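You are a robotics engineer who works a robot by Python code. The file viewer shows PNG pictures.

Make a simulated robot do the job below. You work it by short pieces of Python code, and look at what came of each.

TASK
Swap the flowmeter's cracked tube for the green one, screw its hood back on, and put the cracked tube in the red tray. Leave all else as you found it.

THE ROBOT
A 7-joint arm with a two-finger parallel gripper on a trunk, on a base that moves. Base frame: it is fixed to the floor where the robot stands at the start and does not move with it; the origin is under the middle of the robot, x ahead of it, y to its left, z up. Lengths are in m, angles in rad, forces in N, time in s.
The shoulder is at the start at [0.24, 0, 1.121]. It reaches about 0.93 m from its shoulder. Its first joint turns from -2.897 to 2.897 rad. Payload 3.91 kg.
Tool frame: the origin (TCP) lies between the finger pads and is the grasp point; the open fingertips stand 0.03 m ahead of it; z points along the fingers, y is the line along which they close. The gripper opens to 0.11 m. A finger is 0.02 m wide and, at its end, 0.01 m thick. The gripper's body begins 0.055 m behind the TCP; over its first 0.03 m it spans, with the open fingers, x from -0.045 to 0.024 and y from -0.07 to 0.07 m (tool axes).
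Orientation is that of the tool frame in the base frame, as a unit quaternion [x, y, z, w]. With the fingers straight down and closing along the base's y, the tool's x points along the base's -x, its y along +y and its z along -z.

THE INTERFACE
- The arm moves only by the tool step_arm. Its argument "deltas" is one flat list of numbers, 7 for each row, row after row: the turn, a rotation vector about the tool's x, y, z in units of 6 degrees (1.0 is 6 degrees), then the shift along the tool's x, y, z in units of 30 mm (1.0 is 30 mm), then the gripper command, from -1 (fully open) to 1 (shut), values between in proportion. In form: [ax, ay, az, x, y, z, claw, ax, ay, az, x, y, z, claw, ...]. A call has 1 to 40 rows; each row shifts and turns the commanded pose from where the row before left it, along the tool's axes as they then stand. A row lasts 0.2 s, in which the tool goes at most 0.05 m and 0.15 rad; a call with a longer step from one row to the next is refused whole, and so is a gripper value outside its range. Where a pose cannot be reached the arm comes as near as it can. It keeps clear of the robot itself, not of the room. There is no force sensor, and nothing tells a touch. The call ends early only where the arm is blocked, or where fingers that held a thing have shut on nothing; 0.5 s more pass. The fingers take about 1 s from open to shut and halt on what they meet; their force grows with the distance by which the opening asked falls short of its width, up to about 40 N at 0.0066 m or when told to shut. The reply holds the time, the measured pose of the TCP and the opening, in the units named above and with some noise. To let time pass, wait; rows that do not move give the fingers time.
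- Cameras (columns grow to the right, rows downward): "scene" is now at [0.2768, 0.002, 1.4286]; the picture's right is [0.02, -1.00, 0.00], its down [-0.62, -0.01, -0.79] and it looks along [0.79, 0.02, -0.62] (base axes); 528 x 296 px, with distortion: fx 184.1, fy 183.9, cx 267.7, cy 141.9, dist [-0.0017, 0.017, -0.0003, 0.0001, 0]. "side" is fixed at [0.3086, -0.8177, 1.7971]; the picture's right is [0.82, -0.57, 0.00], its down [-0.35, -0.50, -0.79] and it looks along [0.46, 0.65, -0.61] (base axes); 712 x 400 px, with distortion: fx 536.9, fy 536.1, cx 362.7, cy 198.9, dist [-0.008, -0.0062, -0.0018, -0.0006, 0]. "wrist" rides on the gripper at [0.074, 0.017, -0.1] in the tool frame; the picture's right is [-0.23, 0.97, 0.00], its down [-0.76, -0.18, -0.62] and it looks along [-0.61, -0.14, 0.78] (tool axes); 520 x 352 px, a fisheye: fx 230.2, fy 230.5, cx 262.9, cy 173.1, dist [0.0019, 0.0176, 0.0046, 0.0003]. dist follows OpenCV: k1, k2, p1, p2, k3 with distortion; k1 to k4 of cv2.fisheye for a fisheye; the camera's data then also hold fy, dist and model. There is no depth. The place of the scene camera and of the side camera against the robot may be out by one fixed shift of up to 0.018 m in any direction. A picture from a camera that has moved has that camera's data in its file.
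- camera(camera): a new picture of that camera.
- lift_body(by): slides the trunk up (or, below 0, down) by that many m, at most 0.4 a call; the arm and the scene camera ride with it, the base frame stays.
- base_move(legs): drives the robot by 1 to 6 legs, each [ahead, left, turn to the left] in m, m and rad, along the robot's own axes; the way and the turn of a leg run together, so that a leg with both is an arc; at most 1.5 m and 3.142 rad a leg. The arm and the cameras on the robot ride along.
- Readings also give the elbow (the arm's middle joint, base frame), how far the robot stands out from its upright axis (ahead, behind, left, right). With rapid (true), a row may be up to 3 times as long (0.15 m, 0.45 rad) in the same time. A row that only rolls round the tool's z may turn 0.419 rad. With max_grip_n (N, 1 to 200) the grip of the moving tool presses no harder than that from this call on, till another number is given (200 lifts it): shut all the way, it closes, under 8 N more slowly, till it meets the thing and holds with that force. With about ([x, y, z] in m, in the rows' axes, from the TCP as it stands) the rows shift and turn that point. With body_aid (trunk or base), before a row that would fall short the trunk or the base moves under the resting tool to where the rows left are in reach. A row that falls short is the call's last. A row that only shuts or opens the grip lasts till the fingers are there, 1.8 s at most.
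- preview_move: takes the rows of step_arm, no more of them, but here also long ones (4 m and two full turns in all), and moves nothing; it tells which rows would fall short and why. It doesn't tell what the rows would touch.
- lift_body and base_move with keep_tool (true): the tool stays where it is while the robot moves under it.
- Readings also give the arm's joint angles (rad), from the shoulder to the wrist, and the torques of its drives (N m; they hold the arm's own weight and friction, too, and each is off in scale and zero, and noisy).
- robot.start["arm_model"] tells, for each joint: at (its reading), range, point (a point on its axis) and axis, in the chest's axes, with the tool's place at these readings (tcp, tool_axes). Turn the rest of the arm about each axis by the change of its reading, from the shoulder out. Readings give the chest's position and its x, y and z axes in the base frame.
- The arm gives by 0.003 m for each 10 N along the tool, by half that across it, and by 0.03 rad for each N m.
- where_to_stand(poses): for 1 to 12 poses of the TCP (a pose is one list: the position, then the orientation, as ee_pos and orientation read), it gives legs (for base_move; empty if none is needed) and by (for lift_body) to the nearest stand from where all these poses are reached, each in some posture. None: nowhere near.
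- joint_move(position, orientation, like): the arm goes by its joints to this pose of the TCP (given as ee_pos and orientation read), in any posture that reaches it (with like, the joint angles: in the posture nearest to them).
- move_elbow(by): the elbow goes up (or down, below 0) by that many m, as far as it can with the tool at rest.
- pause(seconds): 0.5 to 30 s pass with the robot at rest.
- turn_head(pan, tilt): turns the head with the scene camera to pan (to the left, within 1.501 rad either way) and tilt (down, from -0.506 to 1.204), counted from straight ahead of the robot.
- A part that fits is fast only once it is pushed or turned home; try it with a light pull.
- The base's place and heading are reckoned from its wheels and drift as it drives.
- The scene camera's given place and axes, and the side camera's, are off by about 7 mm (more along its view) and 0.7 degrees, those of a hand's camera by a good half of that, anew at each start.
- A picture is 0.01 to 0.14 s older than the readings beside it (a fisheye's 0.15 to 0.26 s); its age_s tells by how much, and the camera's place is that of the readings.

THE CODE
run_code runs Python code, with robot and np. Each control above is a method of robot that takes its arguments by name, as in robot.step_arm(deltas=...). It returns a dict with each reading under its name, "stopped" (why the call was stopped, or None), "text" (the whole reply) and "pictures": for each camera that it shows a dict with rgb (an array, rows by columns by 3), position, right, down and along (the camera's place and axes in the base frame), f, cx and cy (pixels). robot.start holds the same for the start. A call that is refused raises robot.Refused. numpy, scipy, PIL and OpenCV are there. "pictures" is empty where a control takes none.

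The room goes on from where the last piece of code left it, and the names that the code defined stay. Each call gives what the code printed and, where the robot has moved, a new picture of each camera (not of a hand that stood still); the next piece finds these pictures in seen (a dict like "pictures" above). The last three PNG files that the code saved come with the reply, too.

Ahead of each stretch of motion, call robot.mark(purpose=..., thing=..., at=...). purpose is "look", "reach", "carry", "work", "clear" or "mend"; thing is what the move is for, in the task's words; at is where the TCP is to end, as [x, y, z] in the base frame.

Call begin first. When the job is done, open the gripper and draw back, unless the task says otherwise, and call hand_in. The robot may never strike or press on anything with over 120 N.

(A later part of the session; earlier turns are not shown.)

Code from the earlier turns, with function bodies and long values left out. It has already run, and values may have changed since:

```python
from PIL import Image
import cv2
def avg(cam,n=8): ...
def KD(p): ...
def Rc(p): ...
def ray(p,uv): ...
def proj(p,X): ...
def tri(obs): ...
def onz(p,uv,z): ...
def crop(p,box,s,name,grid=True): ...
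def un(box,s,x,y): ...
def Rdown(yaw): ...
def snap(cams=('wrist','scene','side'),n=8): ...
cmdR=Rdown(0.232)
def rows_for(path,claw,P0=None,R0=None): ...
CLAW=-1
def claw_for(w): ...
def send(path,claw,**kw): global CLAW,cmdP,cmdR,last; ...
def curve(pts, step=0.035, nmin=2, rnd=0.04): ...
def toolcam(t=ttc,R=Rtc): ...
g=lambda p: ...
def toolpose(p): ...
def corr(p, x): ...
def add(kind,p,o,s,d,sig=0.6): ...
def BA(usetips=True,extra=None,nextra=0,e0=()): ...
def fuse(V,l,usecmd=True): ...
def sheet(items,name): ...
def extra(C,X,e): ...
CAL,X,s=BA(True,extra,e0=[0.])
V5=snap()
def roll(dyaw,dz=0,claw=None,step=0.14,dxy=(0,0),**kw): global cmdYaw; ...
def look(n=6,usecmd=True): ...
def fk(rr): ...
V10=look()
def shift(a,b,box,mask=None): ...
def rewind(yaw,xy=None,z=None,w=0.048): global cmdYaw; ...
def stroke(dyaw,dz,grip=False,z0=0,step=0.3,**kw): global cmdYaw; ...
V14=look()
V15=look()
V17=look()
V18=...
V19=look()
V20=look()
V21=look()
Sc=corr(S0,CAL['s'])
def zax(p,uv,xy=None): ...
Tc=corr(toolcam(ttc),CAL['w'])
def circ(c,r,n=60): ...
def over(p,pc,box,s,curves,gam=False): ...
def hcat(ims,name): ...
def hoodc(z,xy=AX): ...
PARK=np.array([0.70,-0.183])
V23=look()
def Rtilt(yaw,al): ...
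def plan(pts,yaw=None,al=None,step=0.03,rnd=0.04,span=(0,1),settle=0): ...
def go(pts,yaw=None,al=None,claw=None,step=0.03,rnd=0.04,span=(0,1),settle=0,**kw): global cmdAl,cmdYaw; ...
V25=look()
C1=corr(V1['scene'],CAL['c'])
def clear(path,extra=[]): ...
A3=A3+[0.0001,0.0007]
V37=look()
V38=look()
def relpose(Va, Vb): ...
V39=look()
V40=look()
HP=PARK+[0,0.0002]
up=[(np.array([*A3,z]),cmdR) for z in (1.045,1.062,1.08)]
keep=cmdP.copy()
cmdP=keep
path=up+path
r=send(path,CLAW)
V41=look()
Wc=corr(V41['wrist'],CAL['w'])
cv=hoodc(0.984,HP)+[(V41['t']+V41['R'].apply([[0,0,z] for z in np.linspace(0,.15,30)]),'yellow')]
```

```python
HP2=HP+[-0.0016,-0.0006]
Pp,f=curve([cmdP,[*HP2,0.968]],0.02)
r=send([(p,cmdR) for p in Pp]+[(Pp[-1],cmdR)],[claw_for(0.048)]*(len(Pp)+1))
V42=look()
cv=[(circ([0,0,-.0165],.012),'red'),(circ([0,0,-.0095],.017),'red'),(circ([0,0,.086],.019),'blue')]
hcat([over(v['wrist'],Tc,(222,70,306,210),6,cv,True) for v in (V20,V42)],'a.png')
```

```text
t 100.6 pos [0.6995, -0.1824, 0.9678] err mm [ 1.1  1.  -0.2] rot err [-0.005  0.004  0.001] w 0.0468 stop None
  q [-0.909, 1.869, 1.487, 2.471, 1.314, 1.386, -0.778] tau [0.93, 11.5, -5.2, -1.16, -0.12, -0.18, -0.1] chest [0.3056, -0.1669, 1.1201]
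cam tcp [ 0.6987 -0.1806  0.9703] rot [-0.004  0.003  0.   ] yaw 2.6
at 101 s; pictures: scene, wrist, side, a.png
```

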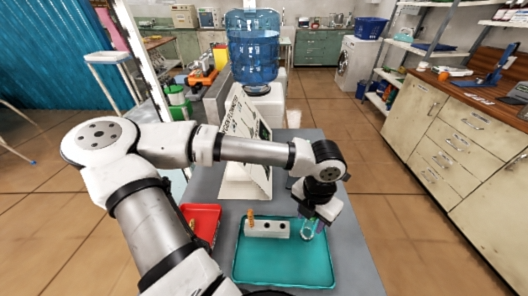

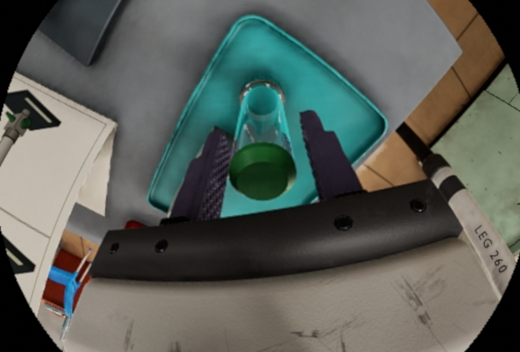

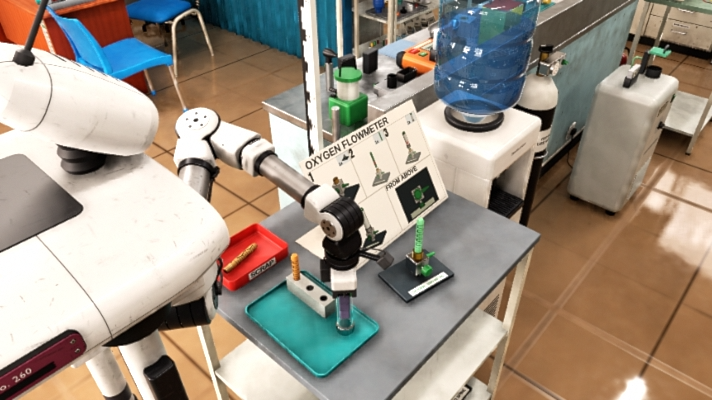

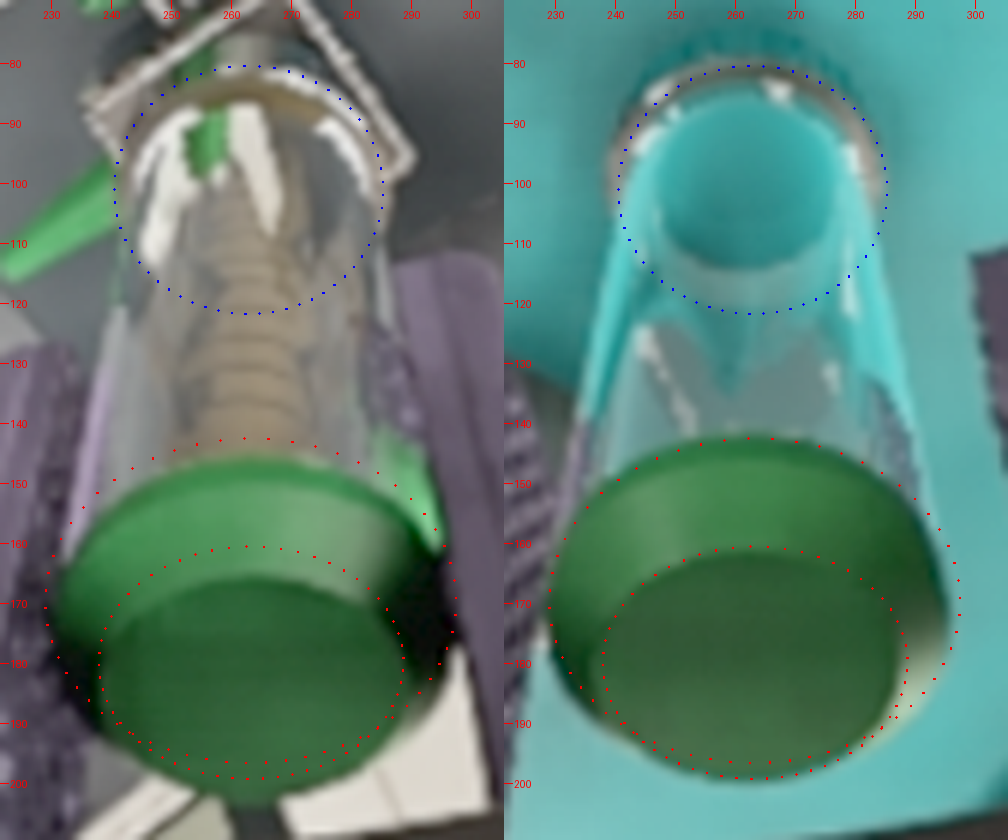

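```python
HP3=HP2+[0.0012,-0.0005]
p=np.array([*HP3,0.968])
r=send([(p,cmdR),(p,cmdR)],[CLAW,1],max_grip_n=30)
V43=look()
hcat([over(v['wrist'],Tc,(222,70,306,210),6,cv,True) for v in (V5,V43)],'a.png')
```

```text
t 102.0 pos [0.7014, -0.1832, 0.9685] err mm [1.8 0.7 0.5] rot err [-0.003 -0.003  0.001] w 0.0322 stop None
  q [-0.906, 1.871, 1.487, 2.471, 1.319, 1.382, -0.782] tau [1.1, 11.85, -4.95, -1.18, 0.09, -0.4, -0.17] chest [0.3055, -0.1669, 1.1201]
cam tcp [ 0.6993 -0.1818  0.969 ] rot [-0.004 -0.002 -0.001] yaw 2.6
at 102 s; pictures: scene, wrist, side, a.png
```

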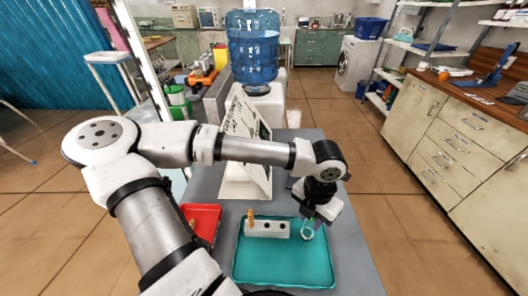

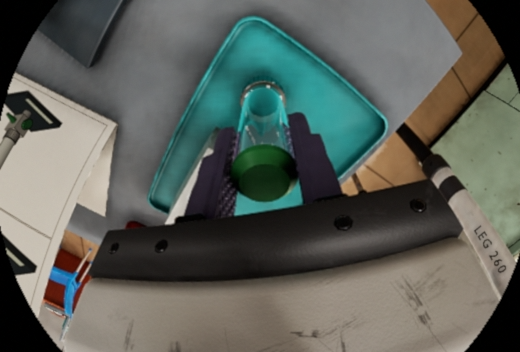

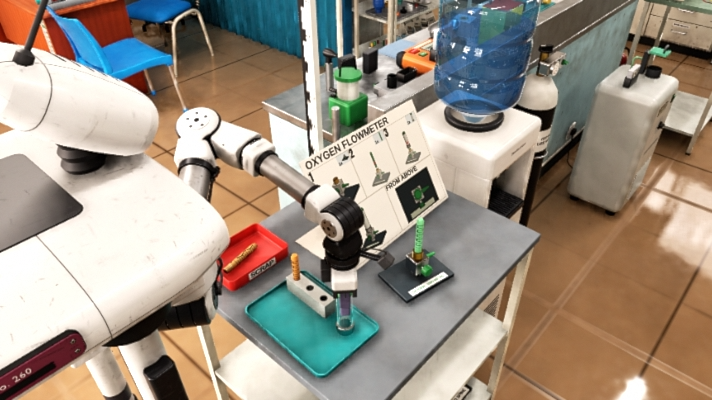

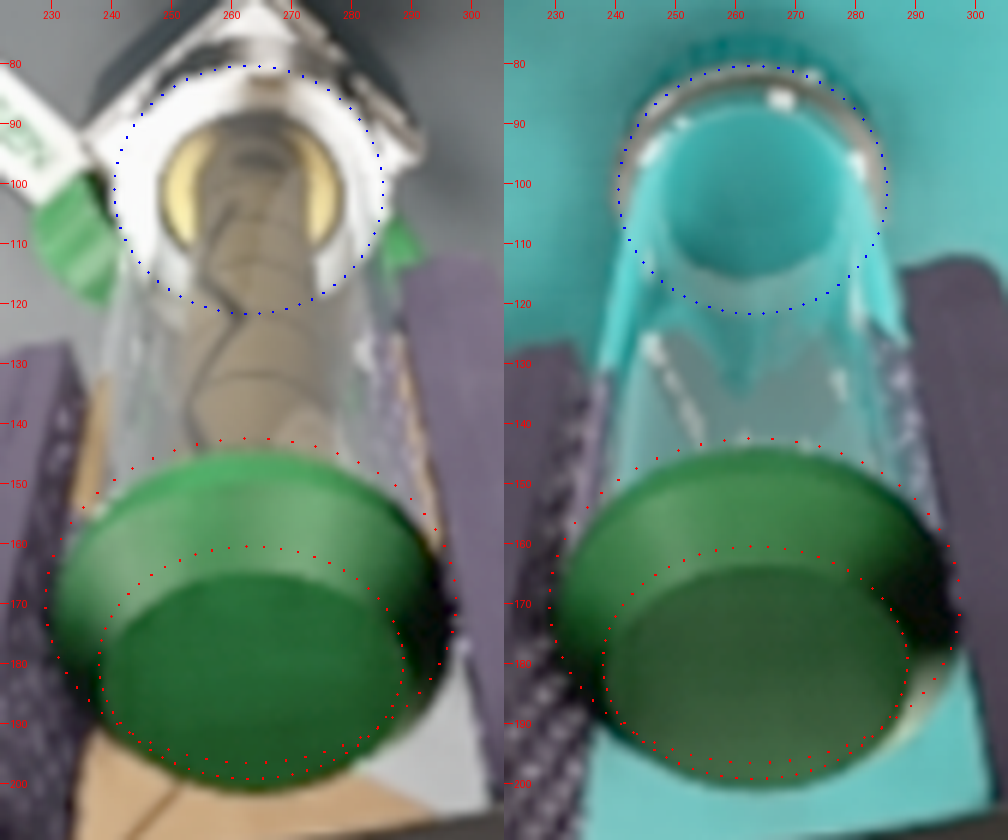

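```python
A4=np.array([0.9272,-0.1474])
robot.mark(purpose="carry",thing="flowmeter's hood",at=[*A4,1.039])
up=[(np.array([*HP3,z]),cmdR) for z in (0.974,0.987)]
keep=cmdP.copy();cmdP=up[-1][0]
path,_,_=plan([[*HP3,1.08],[0.85,-0.16,1.178],[*A4,1.178],[*A4,1.150]],5.25,0,step=0.022,rnd=[0.06,0.04,0.022],span=(0,0.96),settle=2)
cmdP=keep;path=up+path
print(robot.preview_move(deltas=rows_for(path,CLAW))['text'])
r=send(path,1);cmdYaw=5.25
V44=look()
hcat([over(v['wrist'],Tc,(222,50,306,210),6,cv,True) for v in (V43,V44)],'a.png')
c2=hoodc(V44['t'][2]+0.016,V44['t'][:2])+[(circ([*A4,.948],.012),'cyan')]
hcat([over(V44['side'],Sc,(400,165,440,270),10,c2),over(V44['scene'],C1,(290,100,330,175),14,c2),over(V21['side'],Sc,(400,165,440,270),10,[])],'b.png')
```

```text
every row is in reach
t 107.2 pos [0.9297, -0.144, 1.1501] err mm [2.5 3.4 0.1] rot err [-0.002 -0.003 -0.001] w 0.0322 stop None
  q [-0.606, 2.079, 1.482, 1.504, 1.07, 1.677, -2.826] tau [1.28, 15.67, -6.42, -2.78, -0.04, -0.24, -0.02] chest [0.3056, -0.1669, 1.1201]
cam tcp [ 0.9296 -0.1463  1.15  ] rot [-0.002 -0.003 -0.001] yaw 5.25
at 107 s; pictures: scene, wrist, side, a.png, b.png
```

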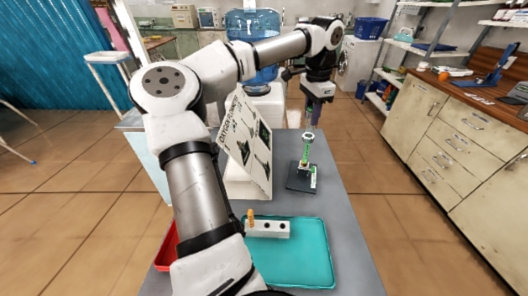

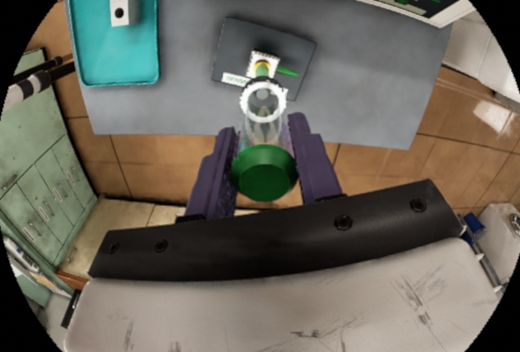

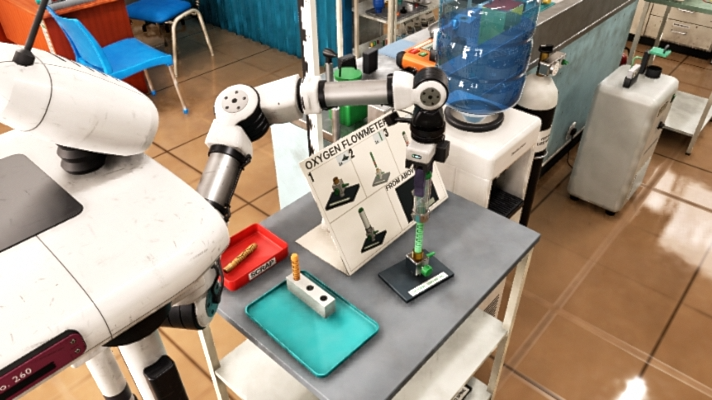

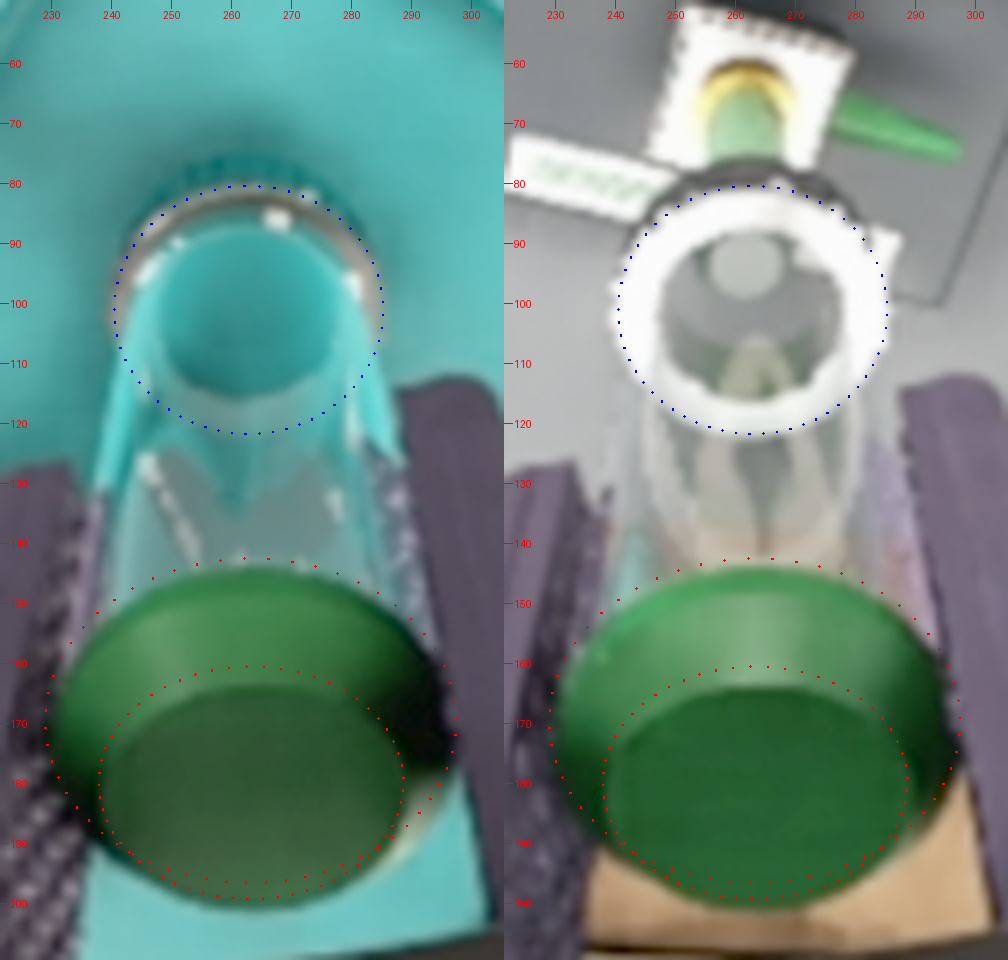

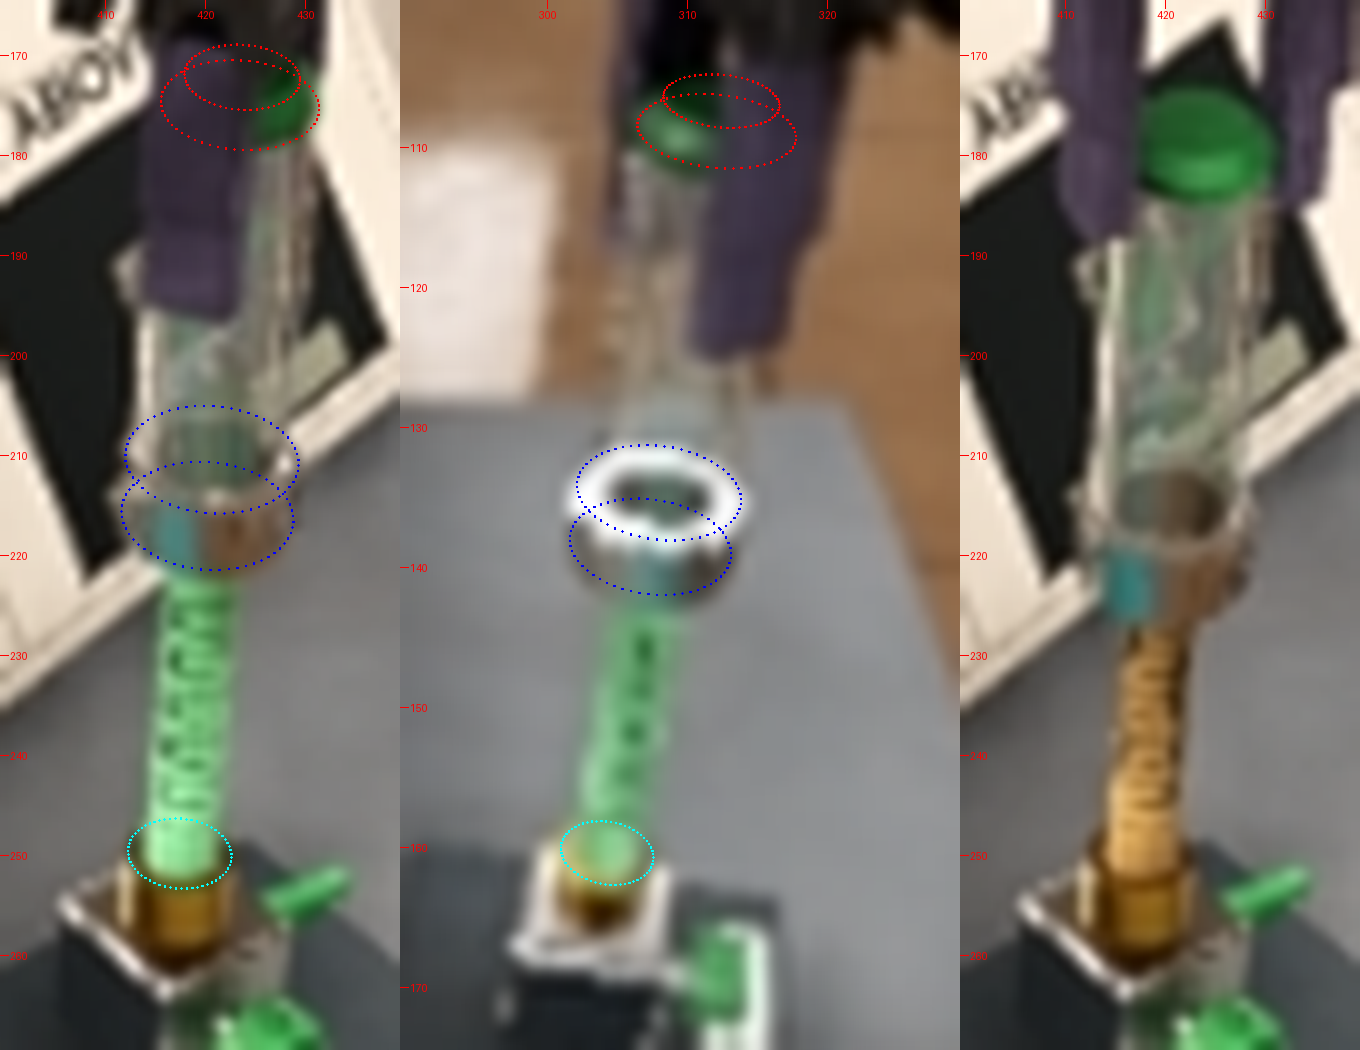

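```python
A5=A4+[-0.0006,-0.0002]
r=go([[*A5,1.054]],step=0.012,settle=2)
V45=look()
hcat([over(v['wrist'],Tc,(232,56,296,130),10,[],True) for v in (V18,V45)],'a.png')
sheet([(v['side'],(400,225,436,272),13) for v in (V18,V45,V41)],'b.png')
Wc=corr(V45['wrist'],CAL['w']);print(proj(Tc,[[0,0,.086],[0,0,.102],[0,0,.106],[0,0,.122]]).round(1))
```

```text
t 109.8 pos [0.9283, -0.146, 1.054] err mm [1.7 1.6 0. ] rot err [-0.002 -0.003 -0.002] w 0.0322 stop None
  q [-0.621, 1.965, 1.58, 1.646, 1.18, 1.531, -2.89] tau [1.62, 15.9, -6.78, -2.46, -0.09, -0.16, -0.09] chest [0.3057, -0.1658, 1.121]
cam tcp [ 0.9287 -0.1464  1.0556] rot [-0.001 -0.006 -0.002] yaw 5.25
[[263.  101.9]
 [263.   95.7]
 [263.   94.3]
 [262.9  89.1]]
at 110 s; pictures: scene, wrist, side, a.png, b.png
```

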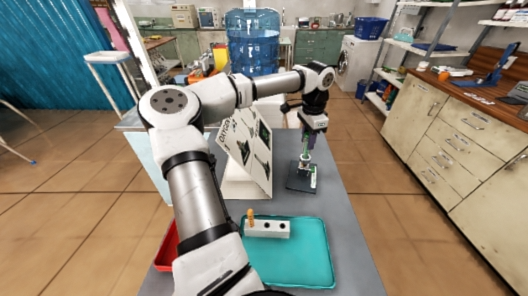

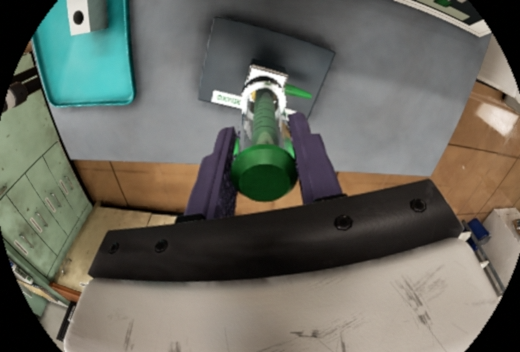

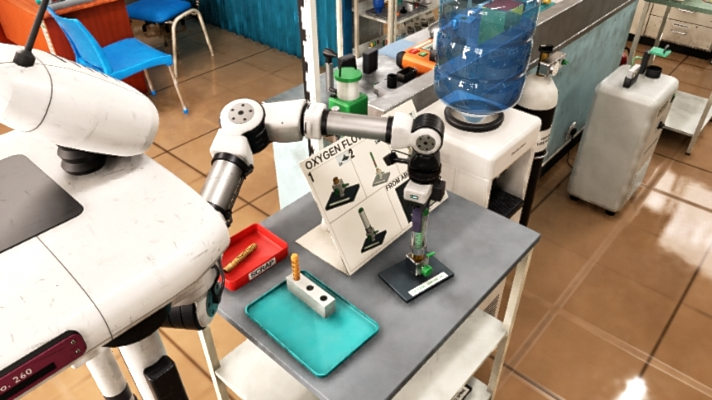

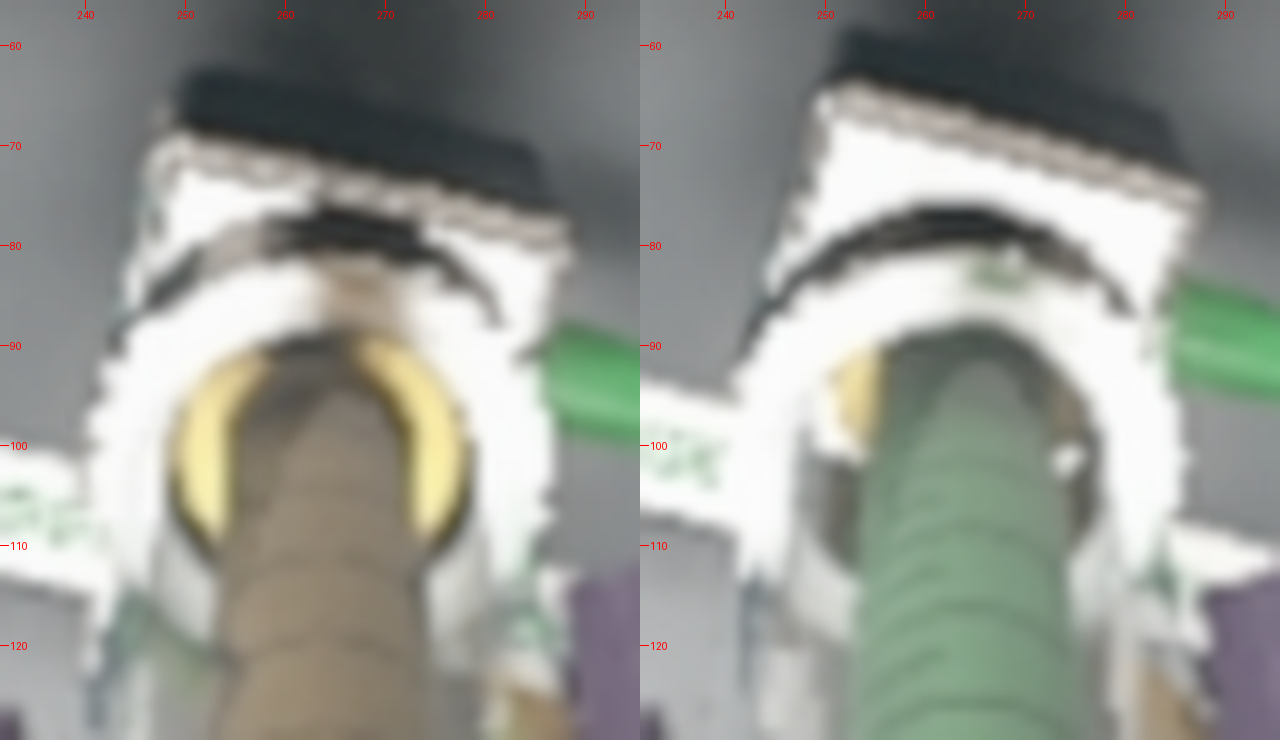

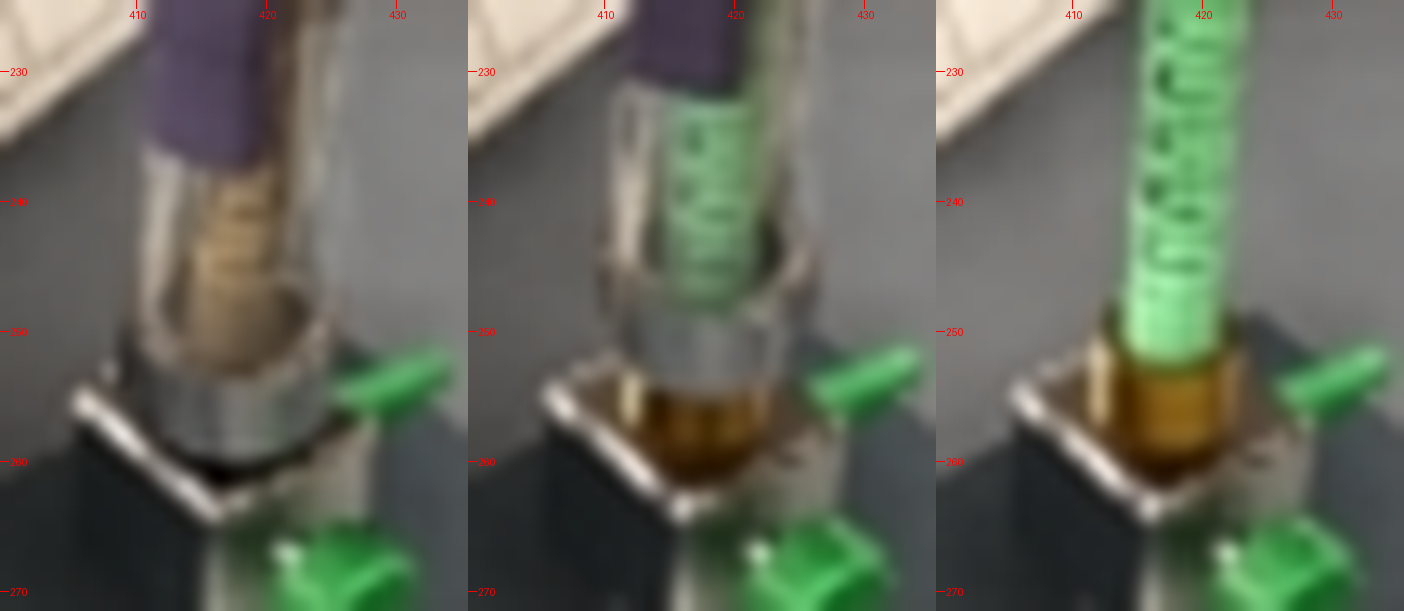

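```python
def ortho(V,zplane,ztcp,half=0.11,res=0.0005):
    a=np.arange(-half,half,res);xx,yy=np.meshgrid(a,a,indexing='ij')
    uv=proj(Tc,np.c_[xx.ravel(),yy.ravel(),np.full(xx.size,ztcp-zplane)]).reshape(*xx.shape,2).astype(np.float32)
    return {'rgb':cv2.remap(V['wrist']['rgb'],uv[...,0],uv[...,1],cv2.INTER_CUBIC)}
def standshift(Va,za,Vb,zb):
    out=[]
    for F in (X['Pnl'],X['Pfl'],X['Pnr'],np.array([0.878,-0.19,0.869]),np.array([0.975,-0.147,0.917])):
        A,B=ortho(Va,F[2],za),ortho(Vb,F[2],zb);c=((Va['R'].inv().apply(F-Va['t'])[:2]+.11)/.0005).astype(int)
        try: d,cc=shift(A,B,(c[1]-22,c[0]-22,c[1]+22,c[0]+22));out.append(d[::-1]*.5);print(F.round(3),'tool dx,dy mm',d[::-1]*.5,cc)
        except Exception as e: print('fail')
    return np.array(out)
o=standshift(V18,1.0385,V45,1.0545)
A,B=ortho(V18,0,0.086,0.03,0.0001),ortho(V45,0,0.0865,0.03,0.0001)
hcat([Image.fromarray(A['rgb']),Image.fromarray(B['rgb'])],'a.png')
print('side collar',shift(V18['side'],V45['side'],(404,185,430,215)),proj(Sc,[*A5,1.1145])-proj(Sc,[*A5,1.0985]))
```

```text
[ 0.852 -0.094  0.869] tool dx,dy mm [1.79 3.07] 0.972
[ 1.001 -0.093  0.869] tool dx,dy mm [-1.575  0.12 ] 0.983
[ 0.853 -0.202  0.869] tool dx,dy mm [4.5   0.155] 0.993
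[ 0.878 -0.19   0.869] tool dx,dy mm [ 3.615 -0.365] 0.995
[ 0.975 -0.147  0.917] tool dx,dy mm [-0.325 -0.565] 0.889
side collar (array([ 0.85, -5.98]), 0.967) [[ 0.46976461 -5.93681029]]
at 110 s; pictures: a.png
```

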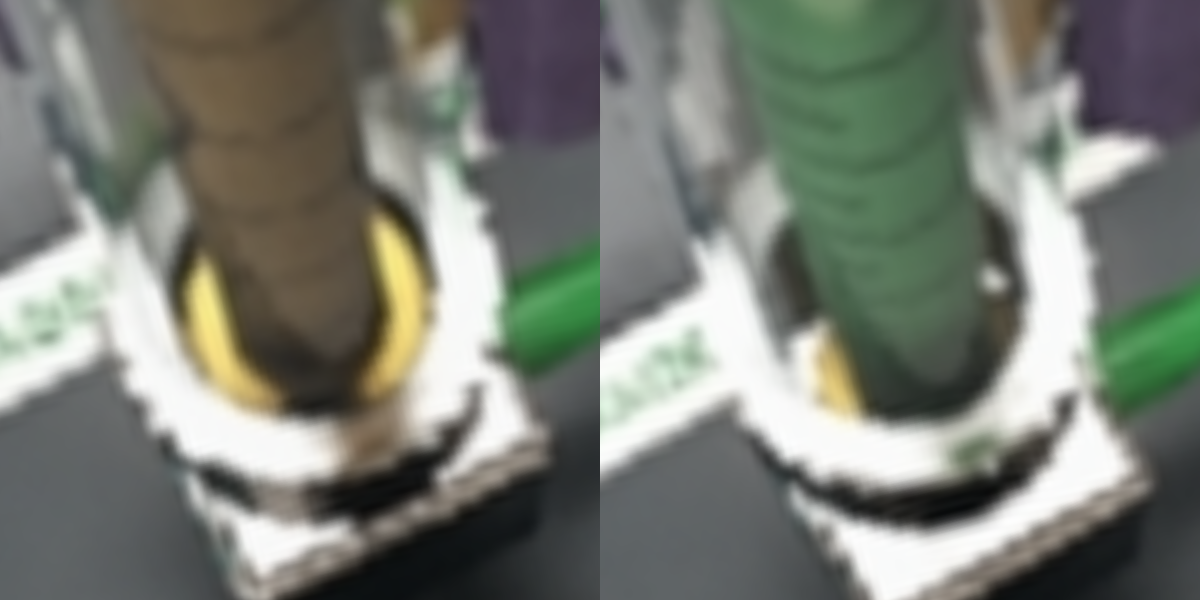

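```python
A6=A5+[0.0005,0.0010]
r=send([(np.array([*A6,z]),cmdR) for z in (1.053,1.051,1.049,1.047,1.045,1.044,1.044)],1)
V46=look()
hcat([over(v['wrist'],Tc,(232,56,296,130),10,[],True) for v in (V18,V46)],'a.png')
sheet([(v['side'],(400,225,436,272),13) for v in (V18,V45,V46)],'b.png')
```

```text
t 111.3 pos [0.9287, -0.1447, 1.0446] err mm [1.6 1.9 0.6] rot err [-0.    -0.004 -0.002] w 0.0322 stop None
  q [-0.623, 1.955, 1.592, 1.653, 1.192, 1.517, -2.892] tau [0.87, 16.01, -6.97, -1.77, -0.04, -0.29, -0.13] chest [0.3058, -0.1658, 1.121]
cam tcp [ 0.9277 -0.1461  1.0447] rot [-0.001 -0.005 -0.002] yaw 5.25
at 111 s; pictures: scene, wrist, side, a.png, b.png
```

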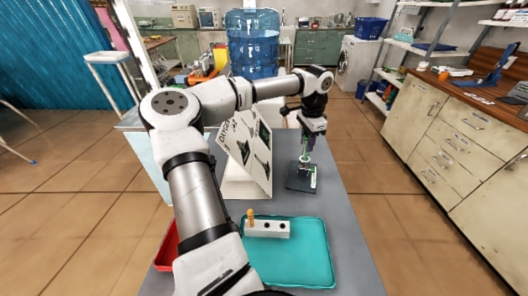

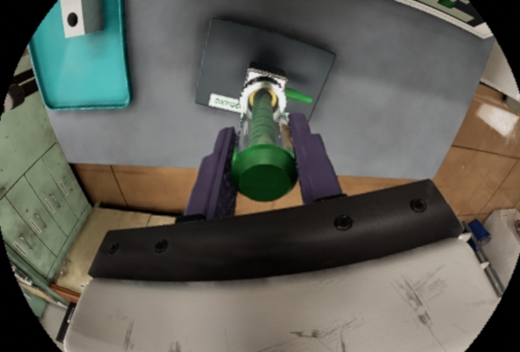

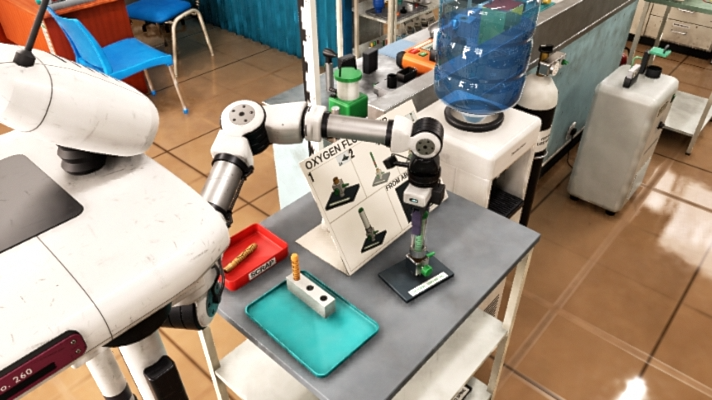

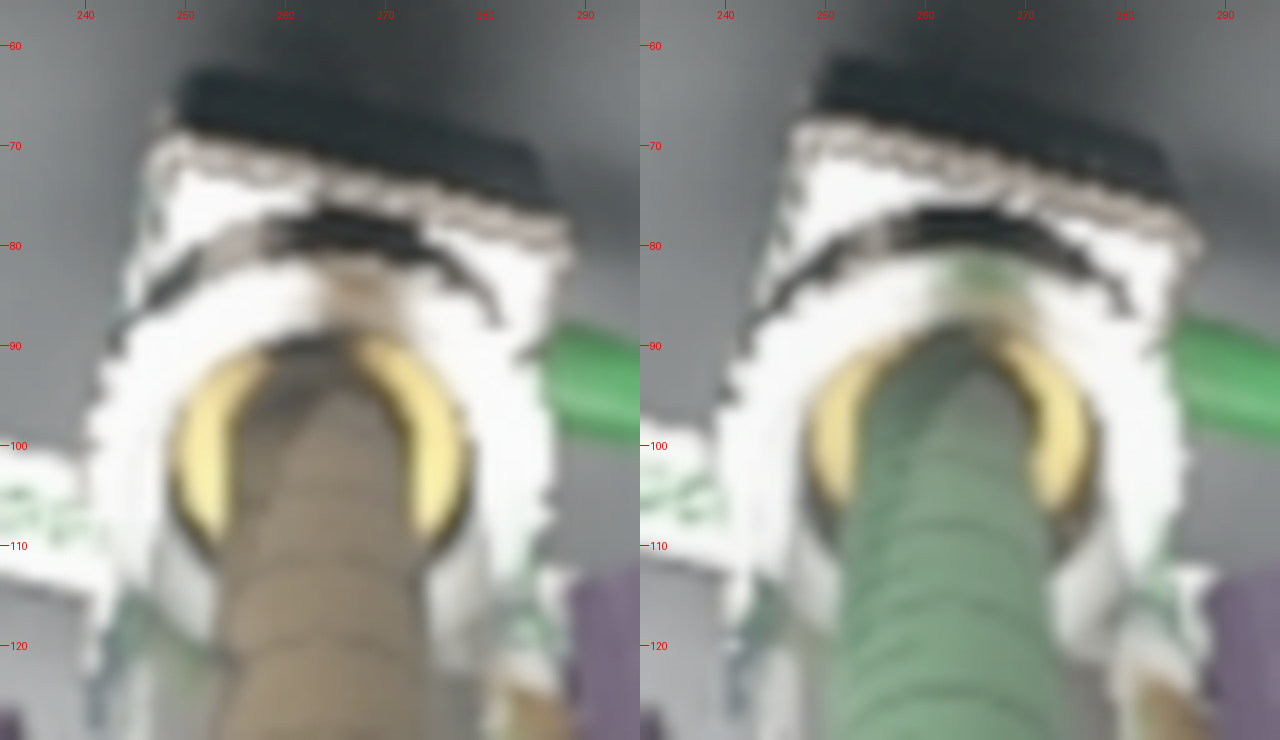

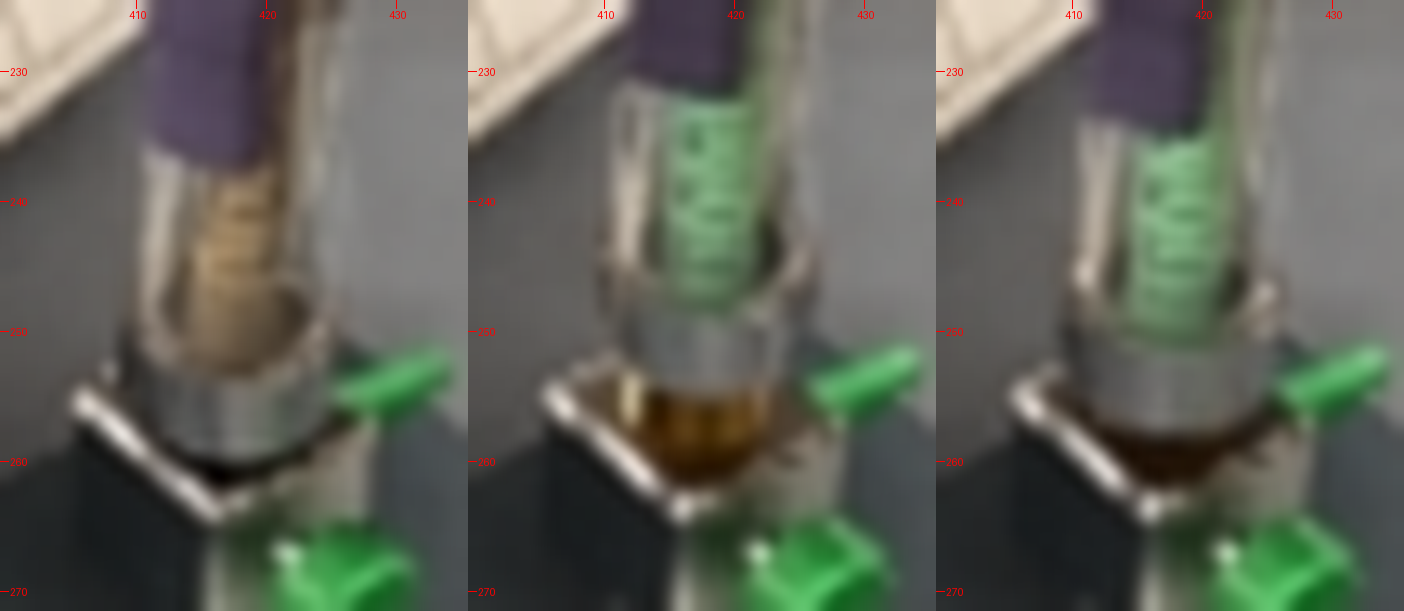

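```python
robot.mark(purpose="work",thing="screw the hood back on",at=[*A6,1.035])
r=send([(np.array([*A6,z]),cmdR) for z in (1.042,1.040,1.038,1.0365,1.036,1.036,1.036)],1)
V47=look()
hcat([over(v['wrist'],Tc,(232,56,296,130),10,[],True) for v in (V18,V47)],'a.png')
sheet([(v['side'],(400,225,436,272),13) for v in (V10,V18,V47)],'b.png')
print('hand vs V18',shift(V18['side'],V47['side'],(404,185,430,215)))
```

```text
t 112.8 pos [0.9266, -0.1457, 1.04] err mm [-0.5  0.9  4. ] rot err [-0.    -0.004 -0.002] w 0.0322 stop None
  q [-0.621, 1.95, 1.6, 1.658, 1.199, 1.508, -2.896] tau [0.1, 14.89, -4.56, -1.56, 0.23, 0.11, -0.14] chest [0.3055, -0.166, 1.1211]
cam tcp [ 0.9281 -0.1473  1.0396] rot [ 0.002 -0.006 -0.003] yaw 5.25
hand vs V18 (array([ 0.29, -0.35]), 0.992)
at 113 s; pictures: scene, wrist, side, a.png, b.png
```

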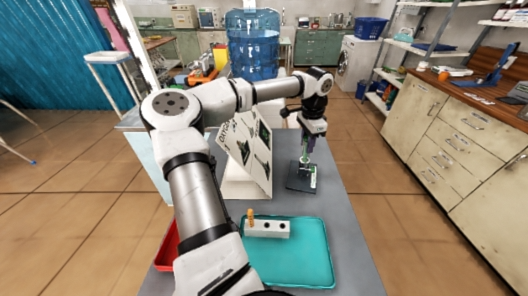

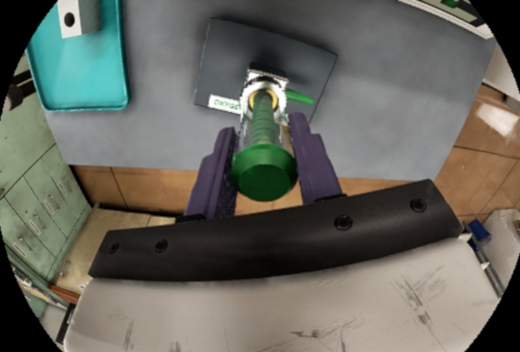

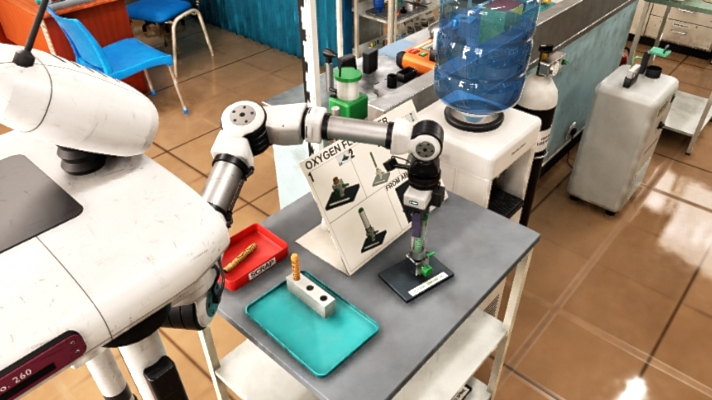

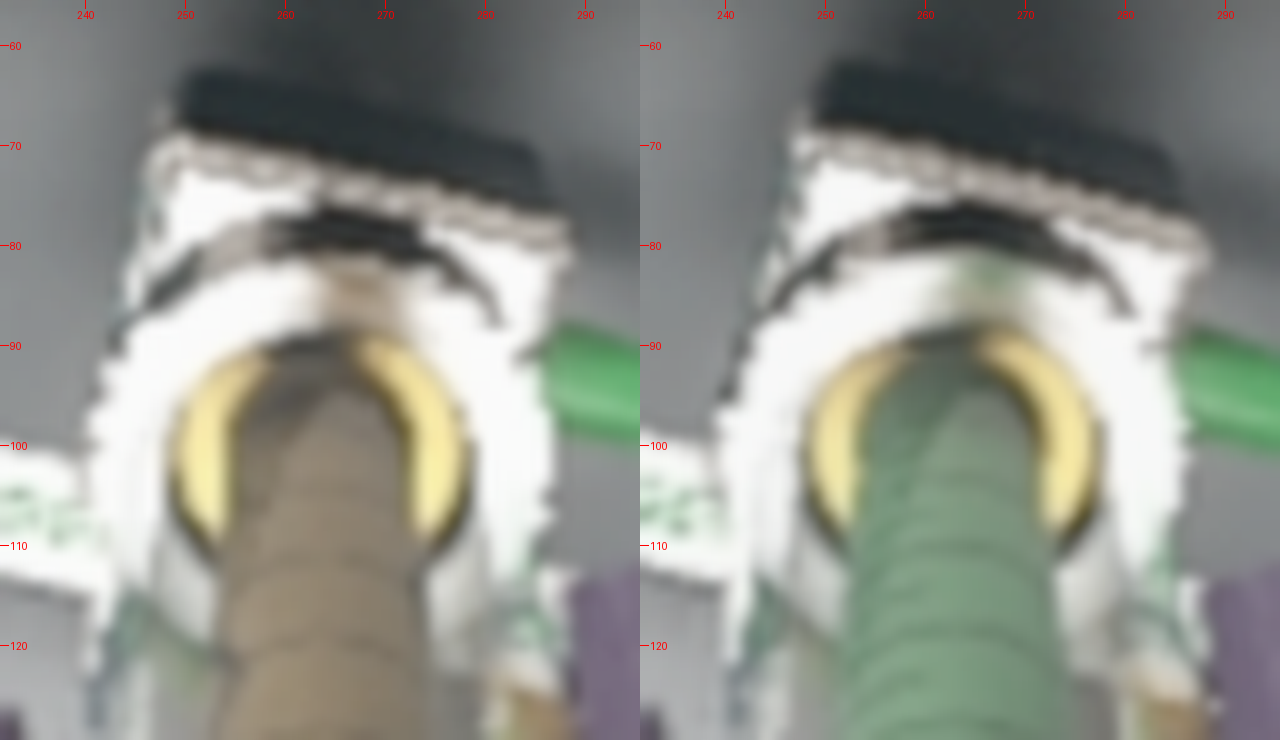

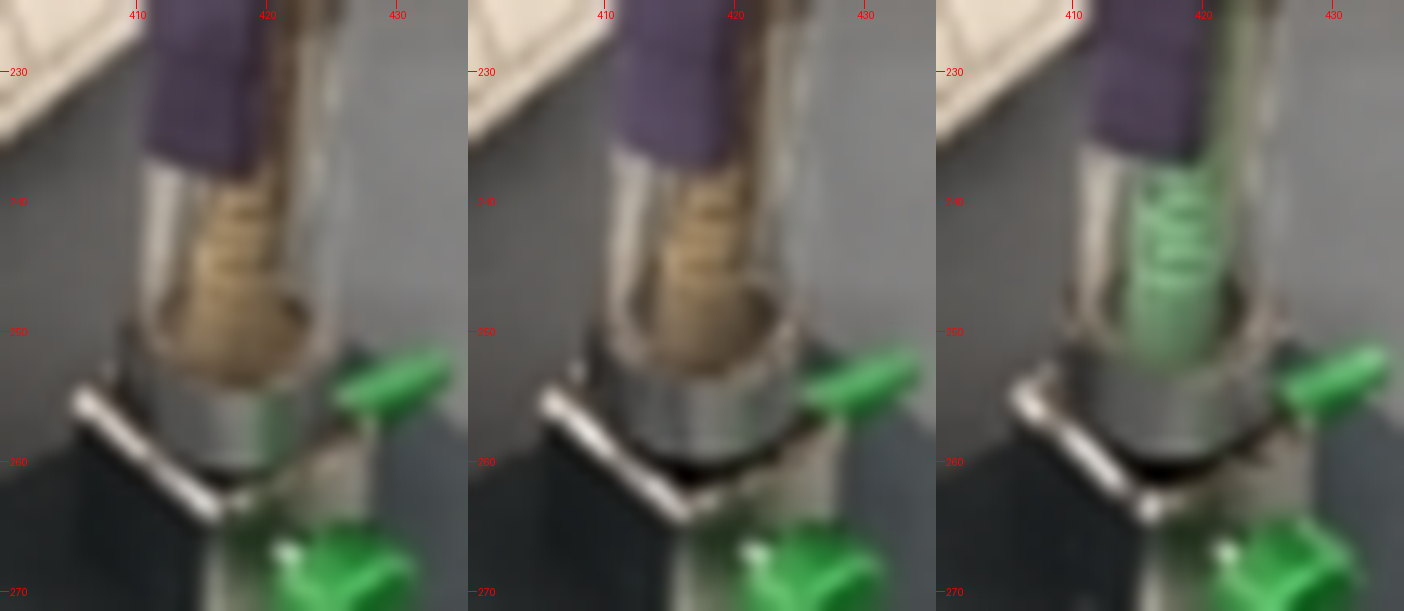

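```python
def plate(V): return [shift(V41['side'],V['side'],b)[0] for b in [(435,262,460,290),(395,283,420,306)]]
r=roll(-2.05,-0.0002,claw=1,step=0.26,dxy=(0,-0.0003))
V48=look();print(plate(V48),'vs V17',shift(V17['side'],V48['side'],(405,185,445,212)))
if r['joint torques'][6]<0.1 and np.abs(plate(V48)).max()<0.5:
    r=roll(-3.75,-0.0005,claw=1,step=0.3)
    V49=look();print(plate(V49),'vs V19',shift(V19['side'],V49['side'],(410,185,440,212)),'vs V5',shift(V5['side'],V49['side'],(410,185,440,212)))
    sheet([(v['side'],(400,195,440,272),8) for v in (V5,V15,V19,V49)],'b.png')
```

```text
t 114.8 pos [0.9293, -0.1458, 1.0371] err mm [2.2 1.1 1.3] rot err [-0.006 -0.     0.008] w 0.0322 stop None
  q [-0.613, 1.787, 1.456, 1.653, 1.342, 1.66, -0.899] tau [-1.37, 15.62, -5.42, -0.96, 0.32, 0.28, -0.05] chest [0.3063, -0.1649, 1.1219]
cam tcp [ 0.9284 -0.1454  1.0396] rot [-0.005  0.001  0.007] yaw 3.2
[array([0.02, 0.01]), array([-0.01, -0.06])] vs V17 (array([ 0.2 , -0.95]), 0.997)
t 117.8 pos [0.9282, -0.1464, 1.0372] err mm [1.1 0.5 1.9] rot err [0.002 0.001 0.005] w 0.0324 stop None
  q [-0.599, 1.705, 1.382, 1.656, 1.419, 1.745, 2.836] tau [0.06, 16.13, -6.67, -1.13, 0.67, -0.01, -0.01] chest [0.3058, -0.1659, 1.1189]
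cam tcp [ 0.9277 -0.146   1.0384] rot [ 0.002 -0.001  0.003] yaw -0.55
[array([0.02, 0.  ]), array([-0.05, -0.  ])] vs V19 (array([0.62, 0.05]), 0.994) vs V5 (array([ 0.22, -1.25]), 0.99)
at 118 s; pictures: scene, wrist, side, b.png
```

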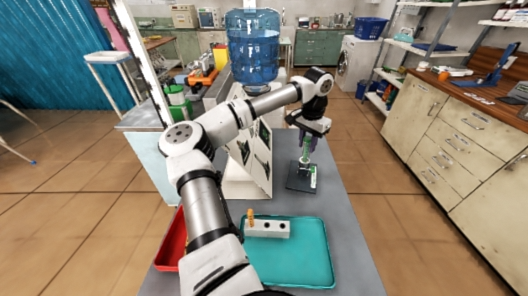

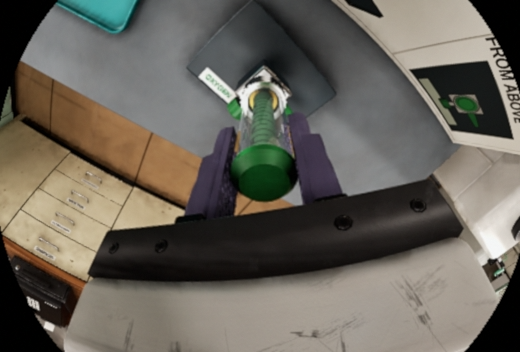

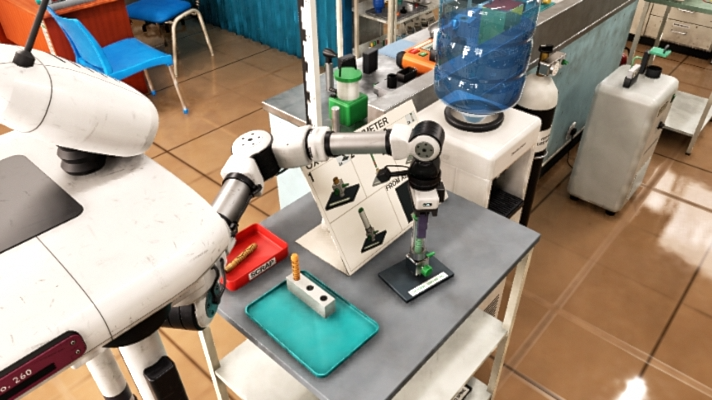

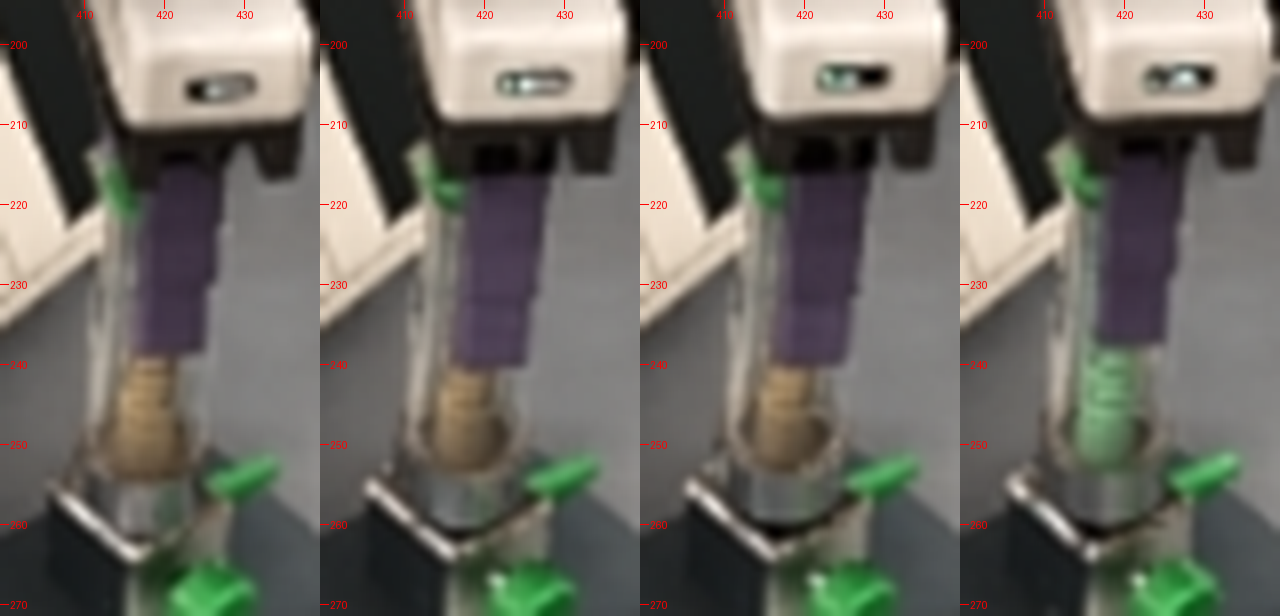

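```python
A7=np.array([0.9272,-0.1475])
r=rewind(5.25,xy=A7,z=1.0373)
V50=look()
hcat([over(v['wrist'],Tc,(225,60,303,208),6,cv,True) for v in (V18,V49,V50)],'a.png')
sheet([(v['side'],(400,195,440,272),8) for v in (V10,V14,V18,V50)],'b.png')
```

```text
t 122.0 pos [0.9279, -0.1443, 1.037] err mm [ 0.7  3.2 -0.3] rot err [-0.    -0.004  0.004] w 0.0478 stop None
  q [-0.623, 1.941, 1.595, 1.66, 1.208, 1.515, -2.902] tau [0.66, 16.72, -6.52, -1.49, -0.16, -0.23, -0.15] chest [0.3067, -0.1659, 1.1201]
cam tcp [ 0.928  -0.1435  1.0388] rot [ 0.001 -0.004  0.002] yaw 5.25
at 122 s; pictures: scene, wrist, side, a.png, b.png
```

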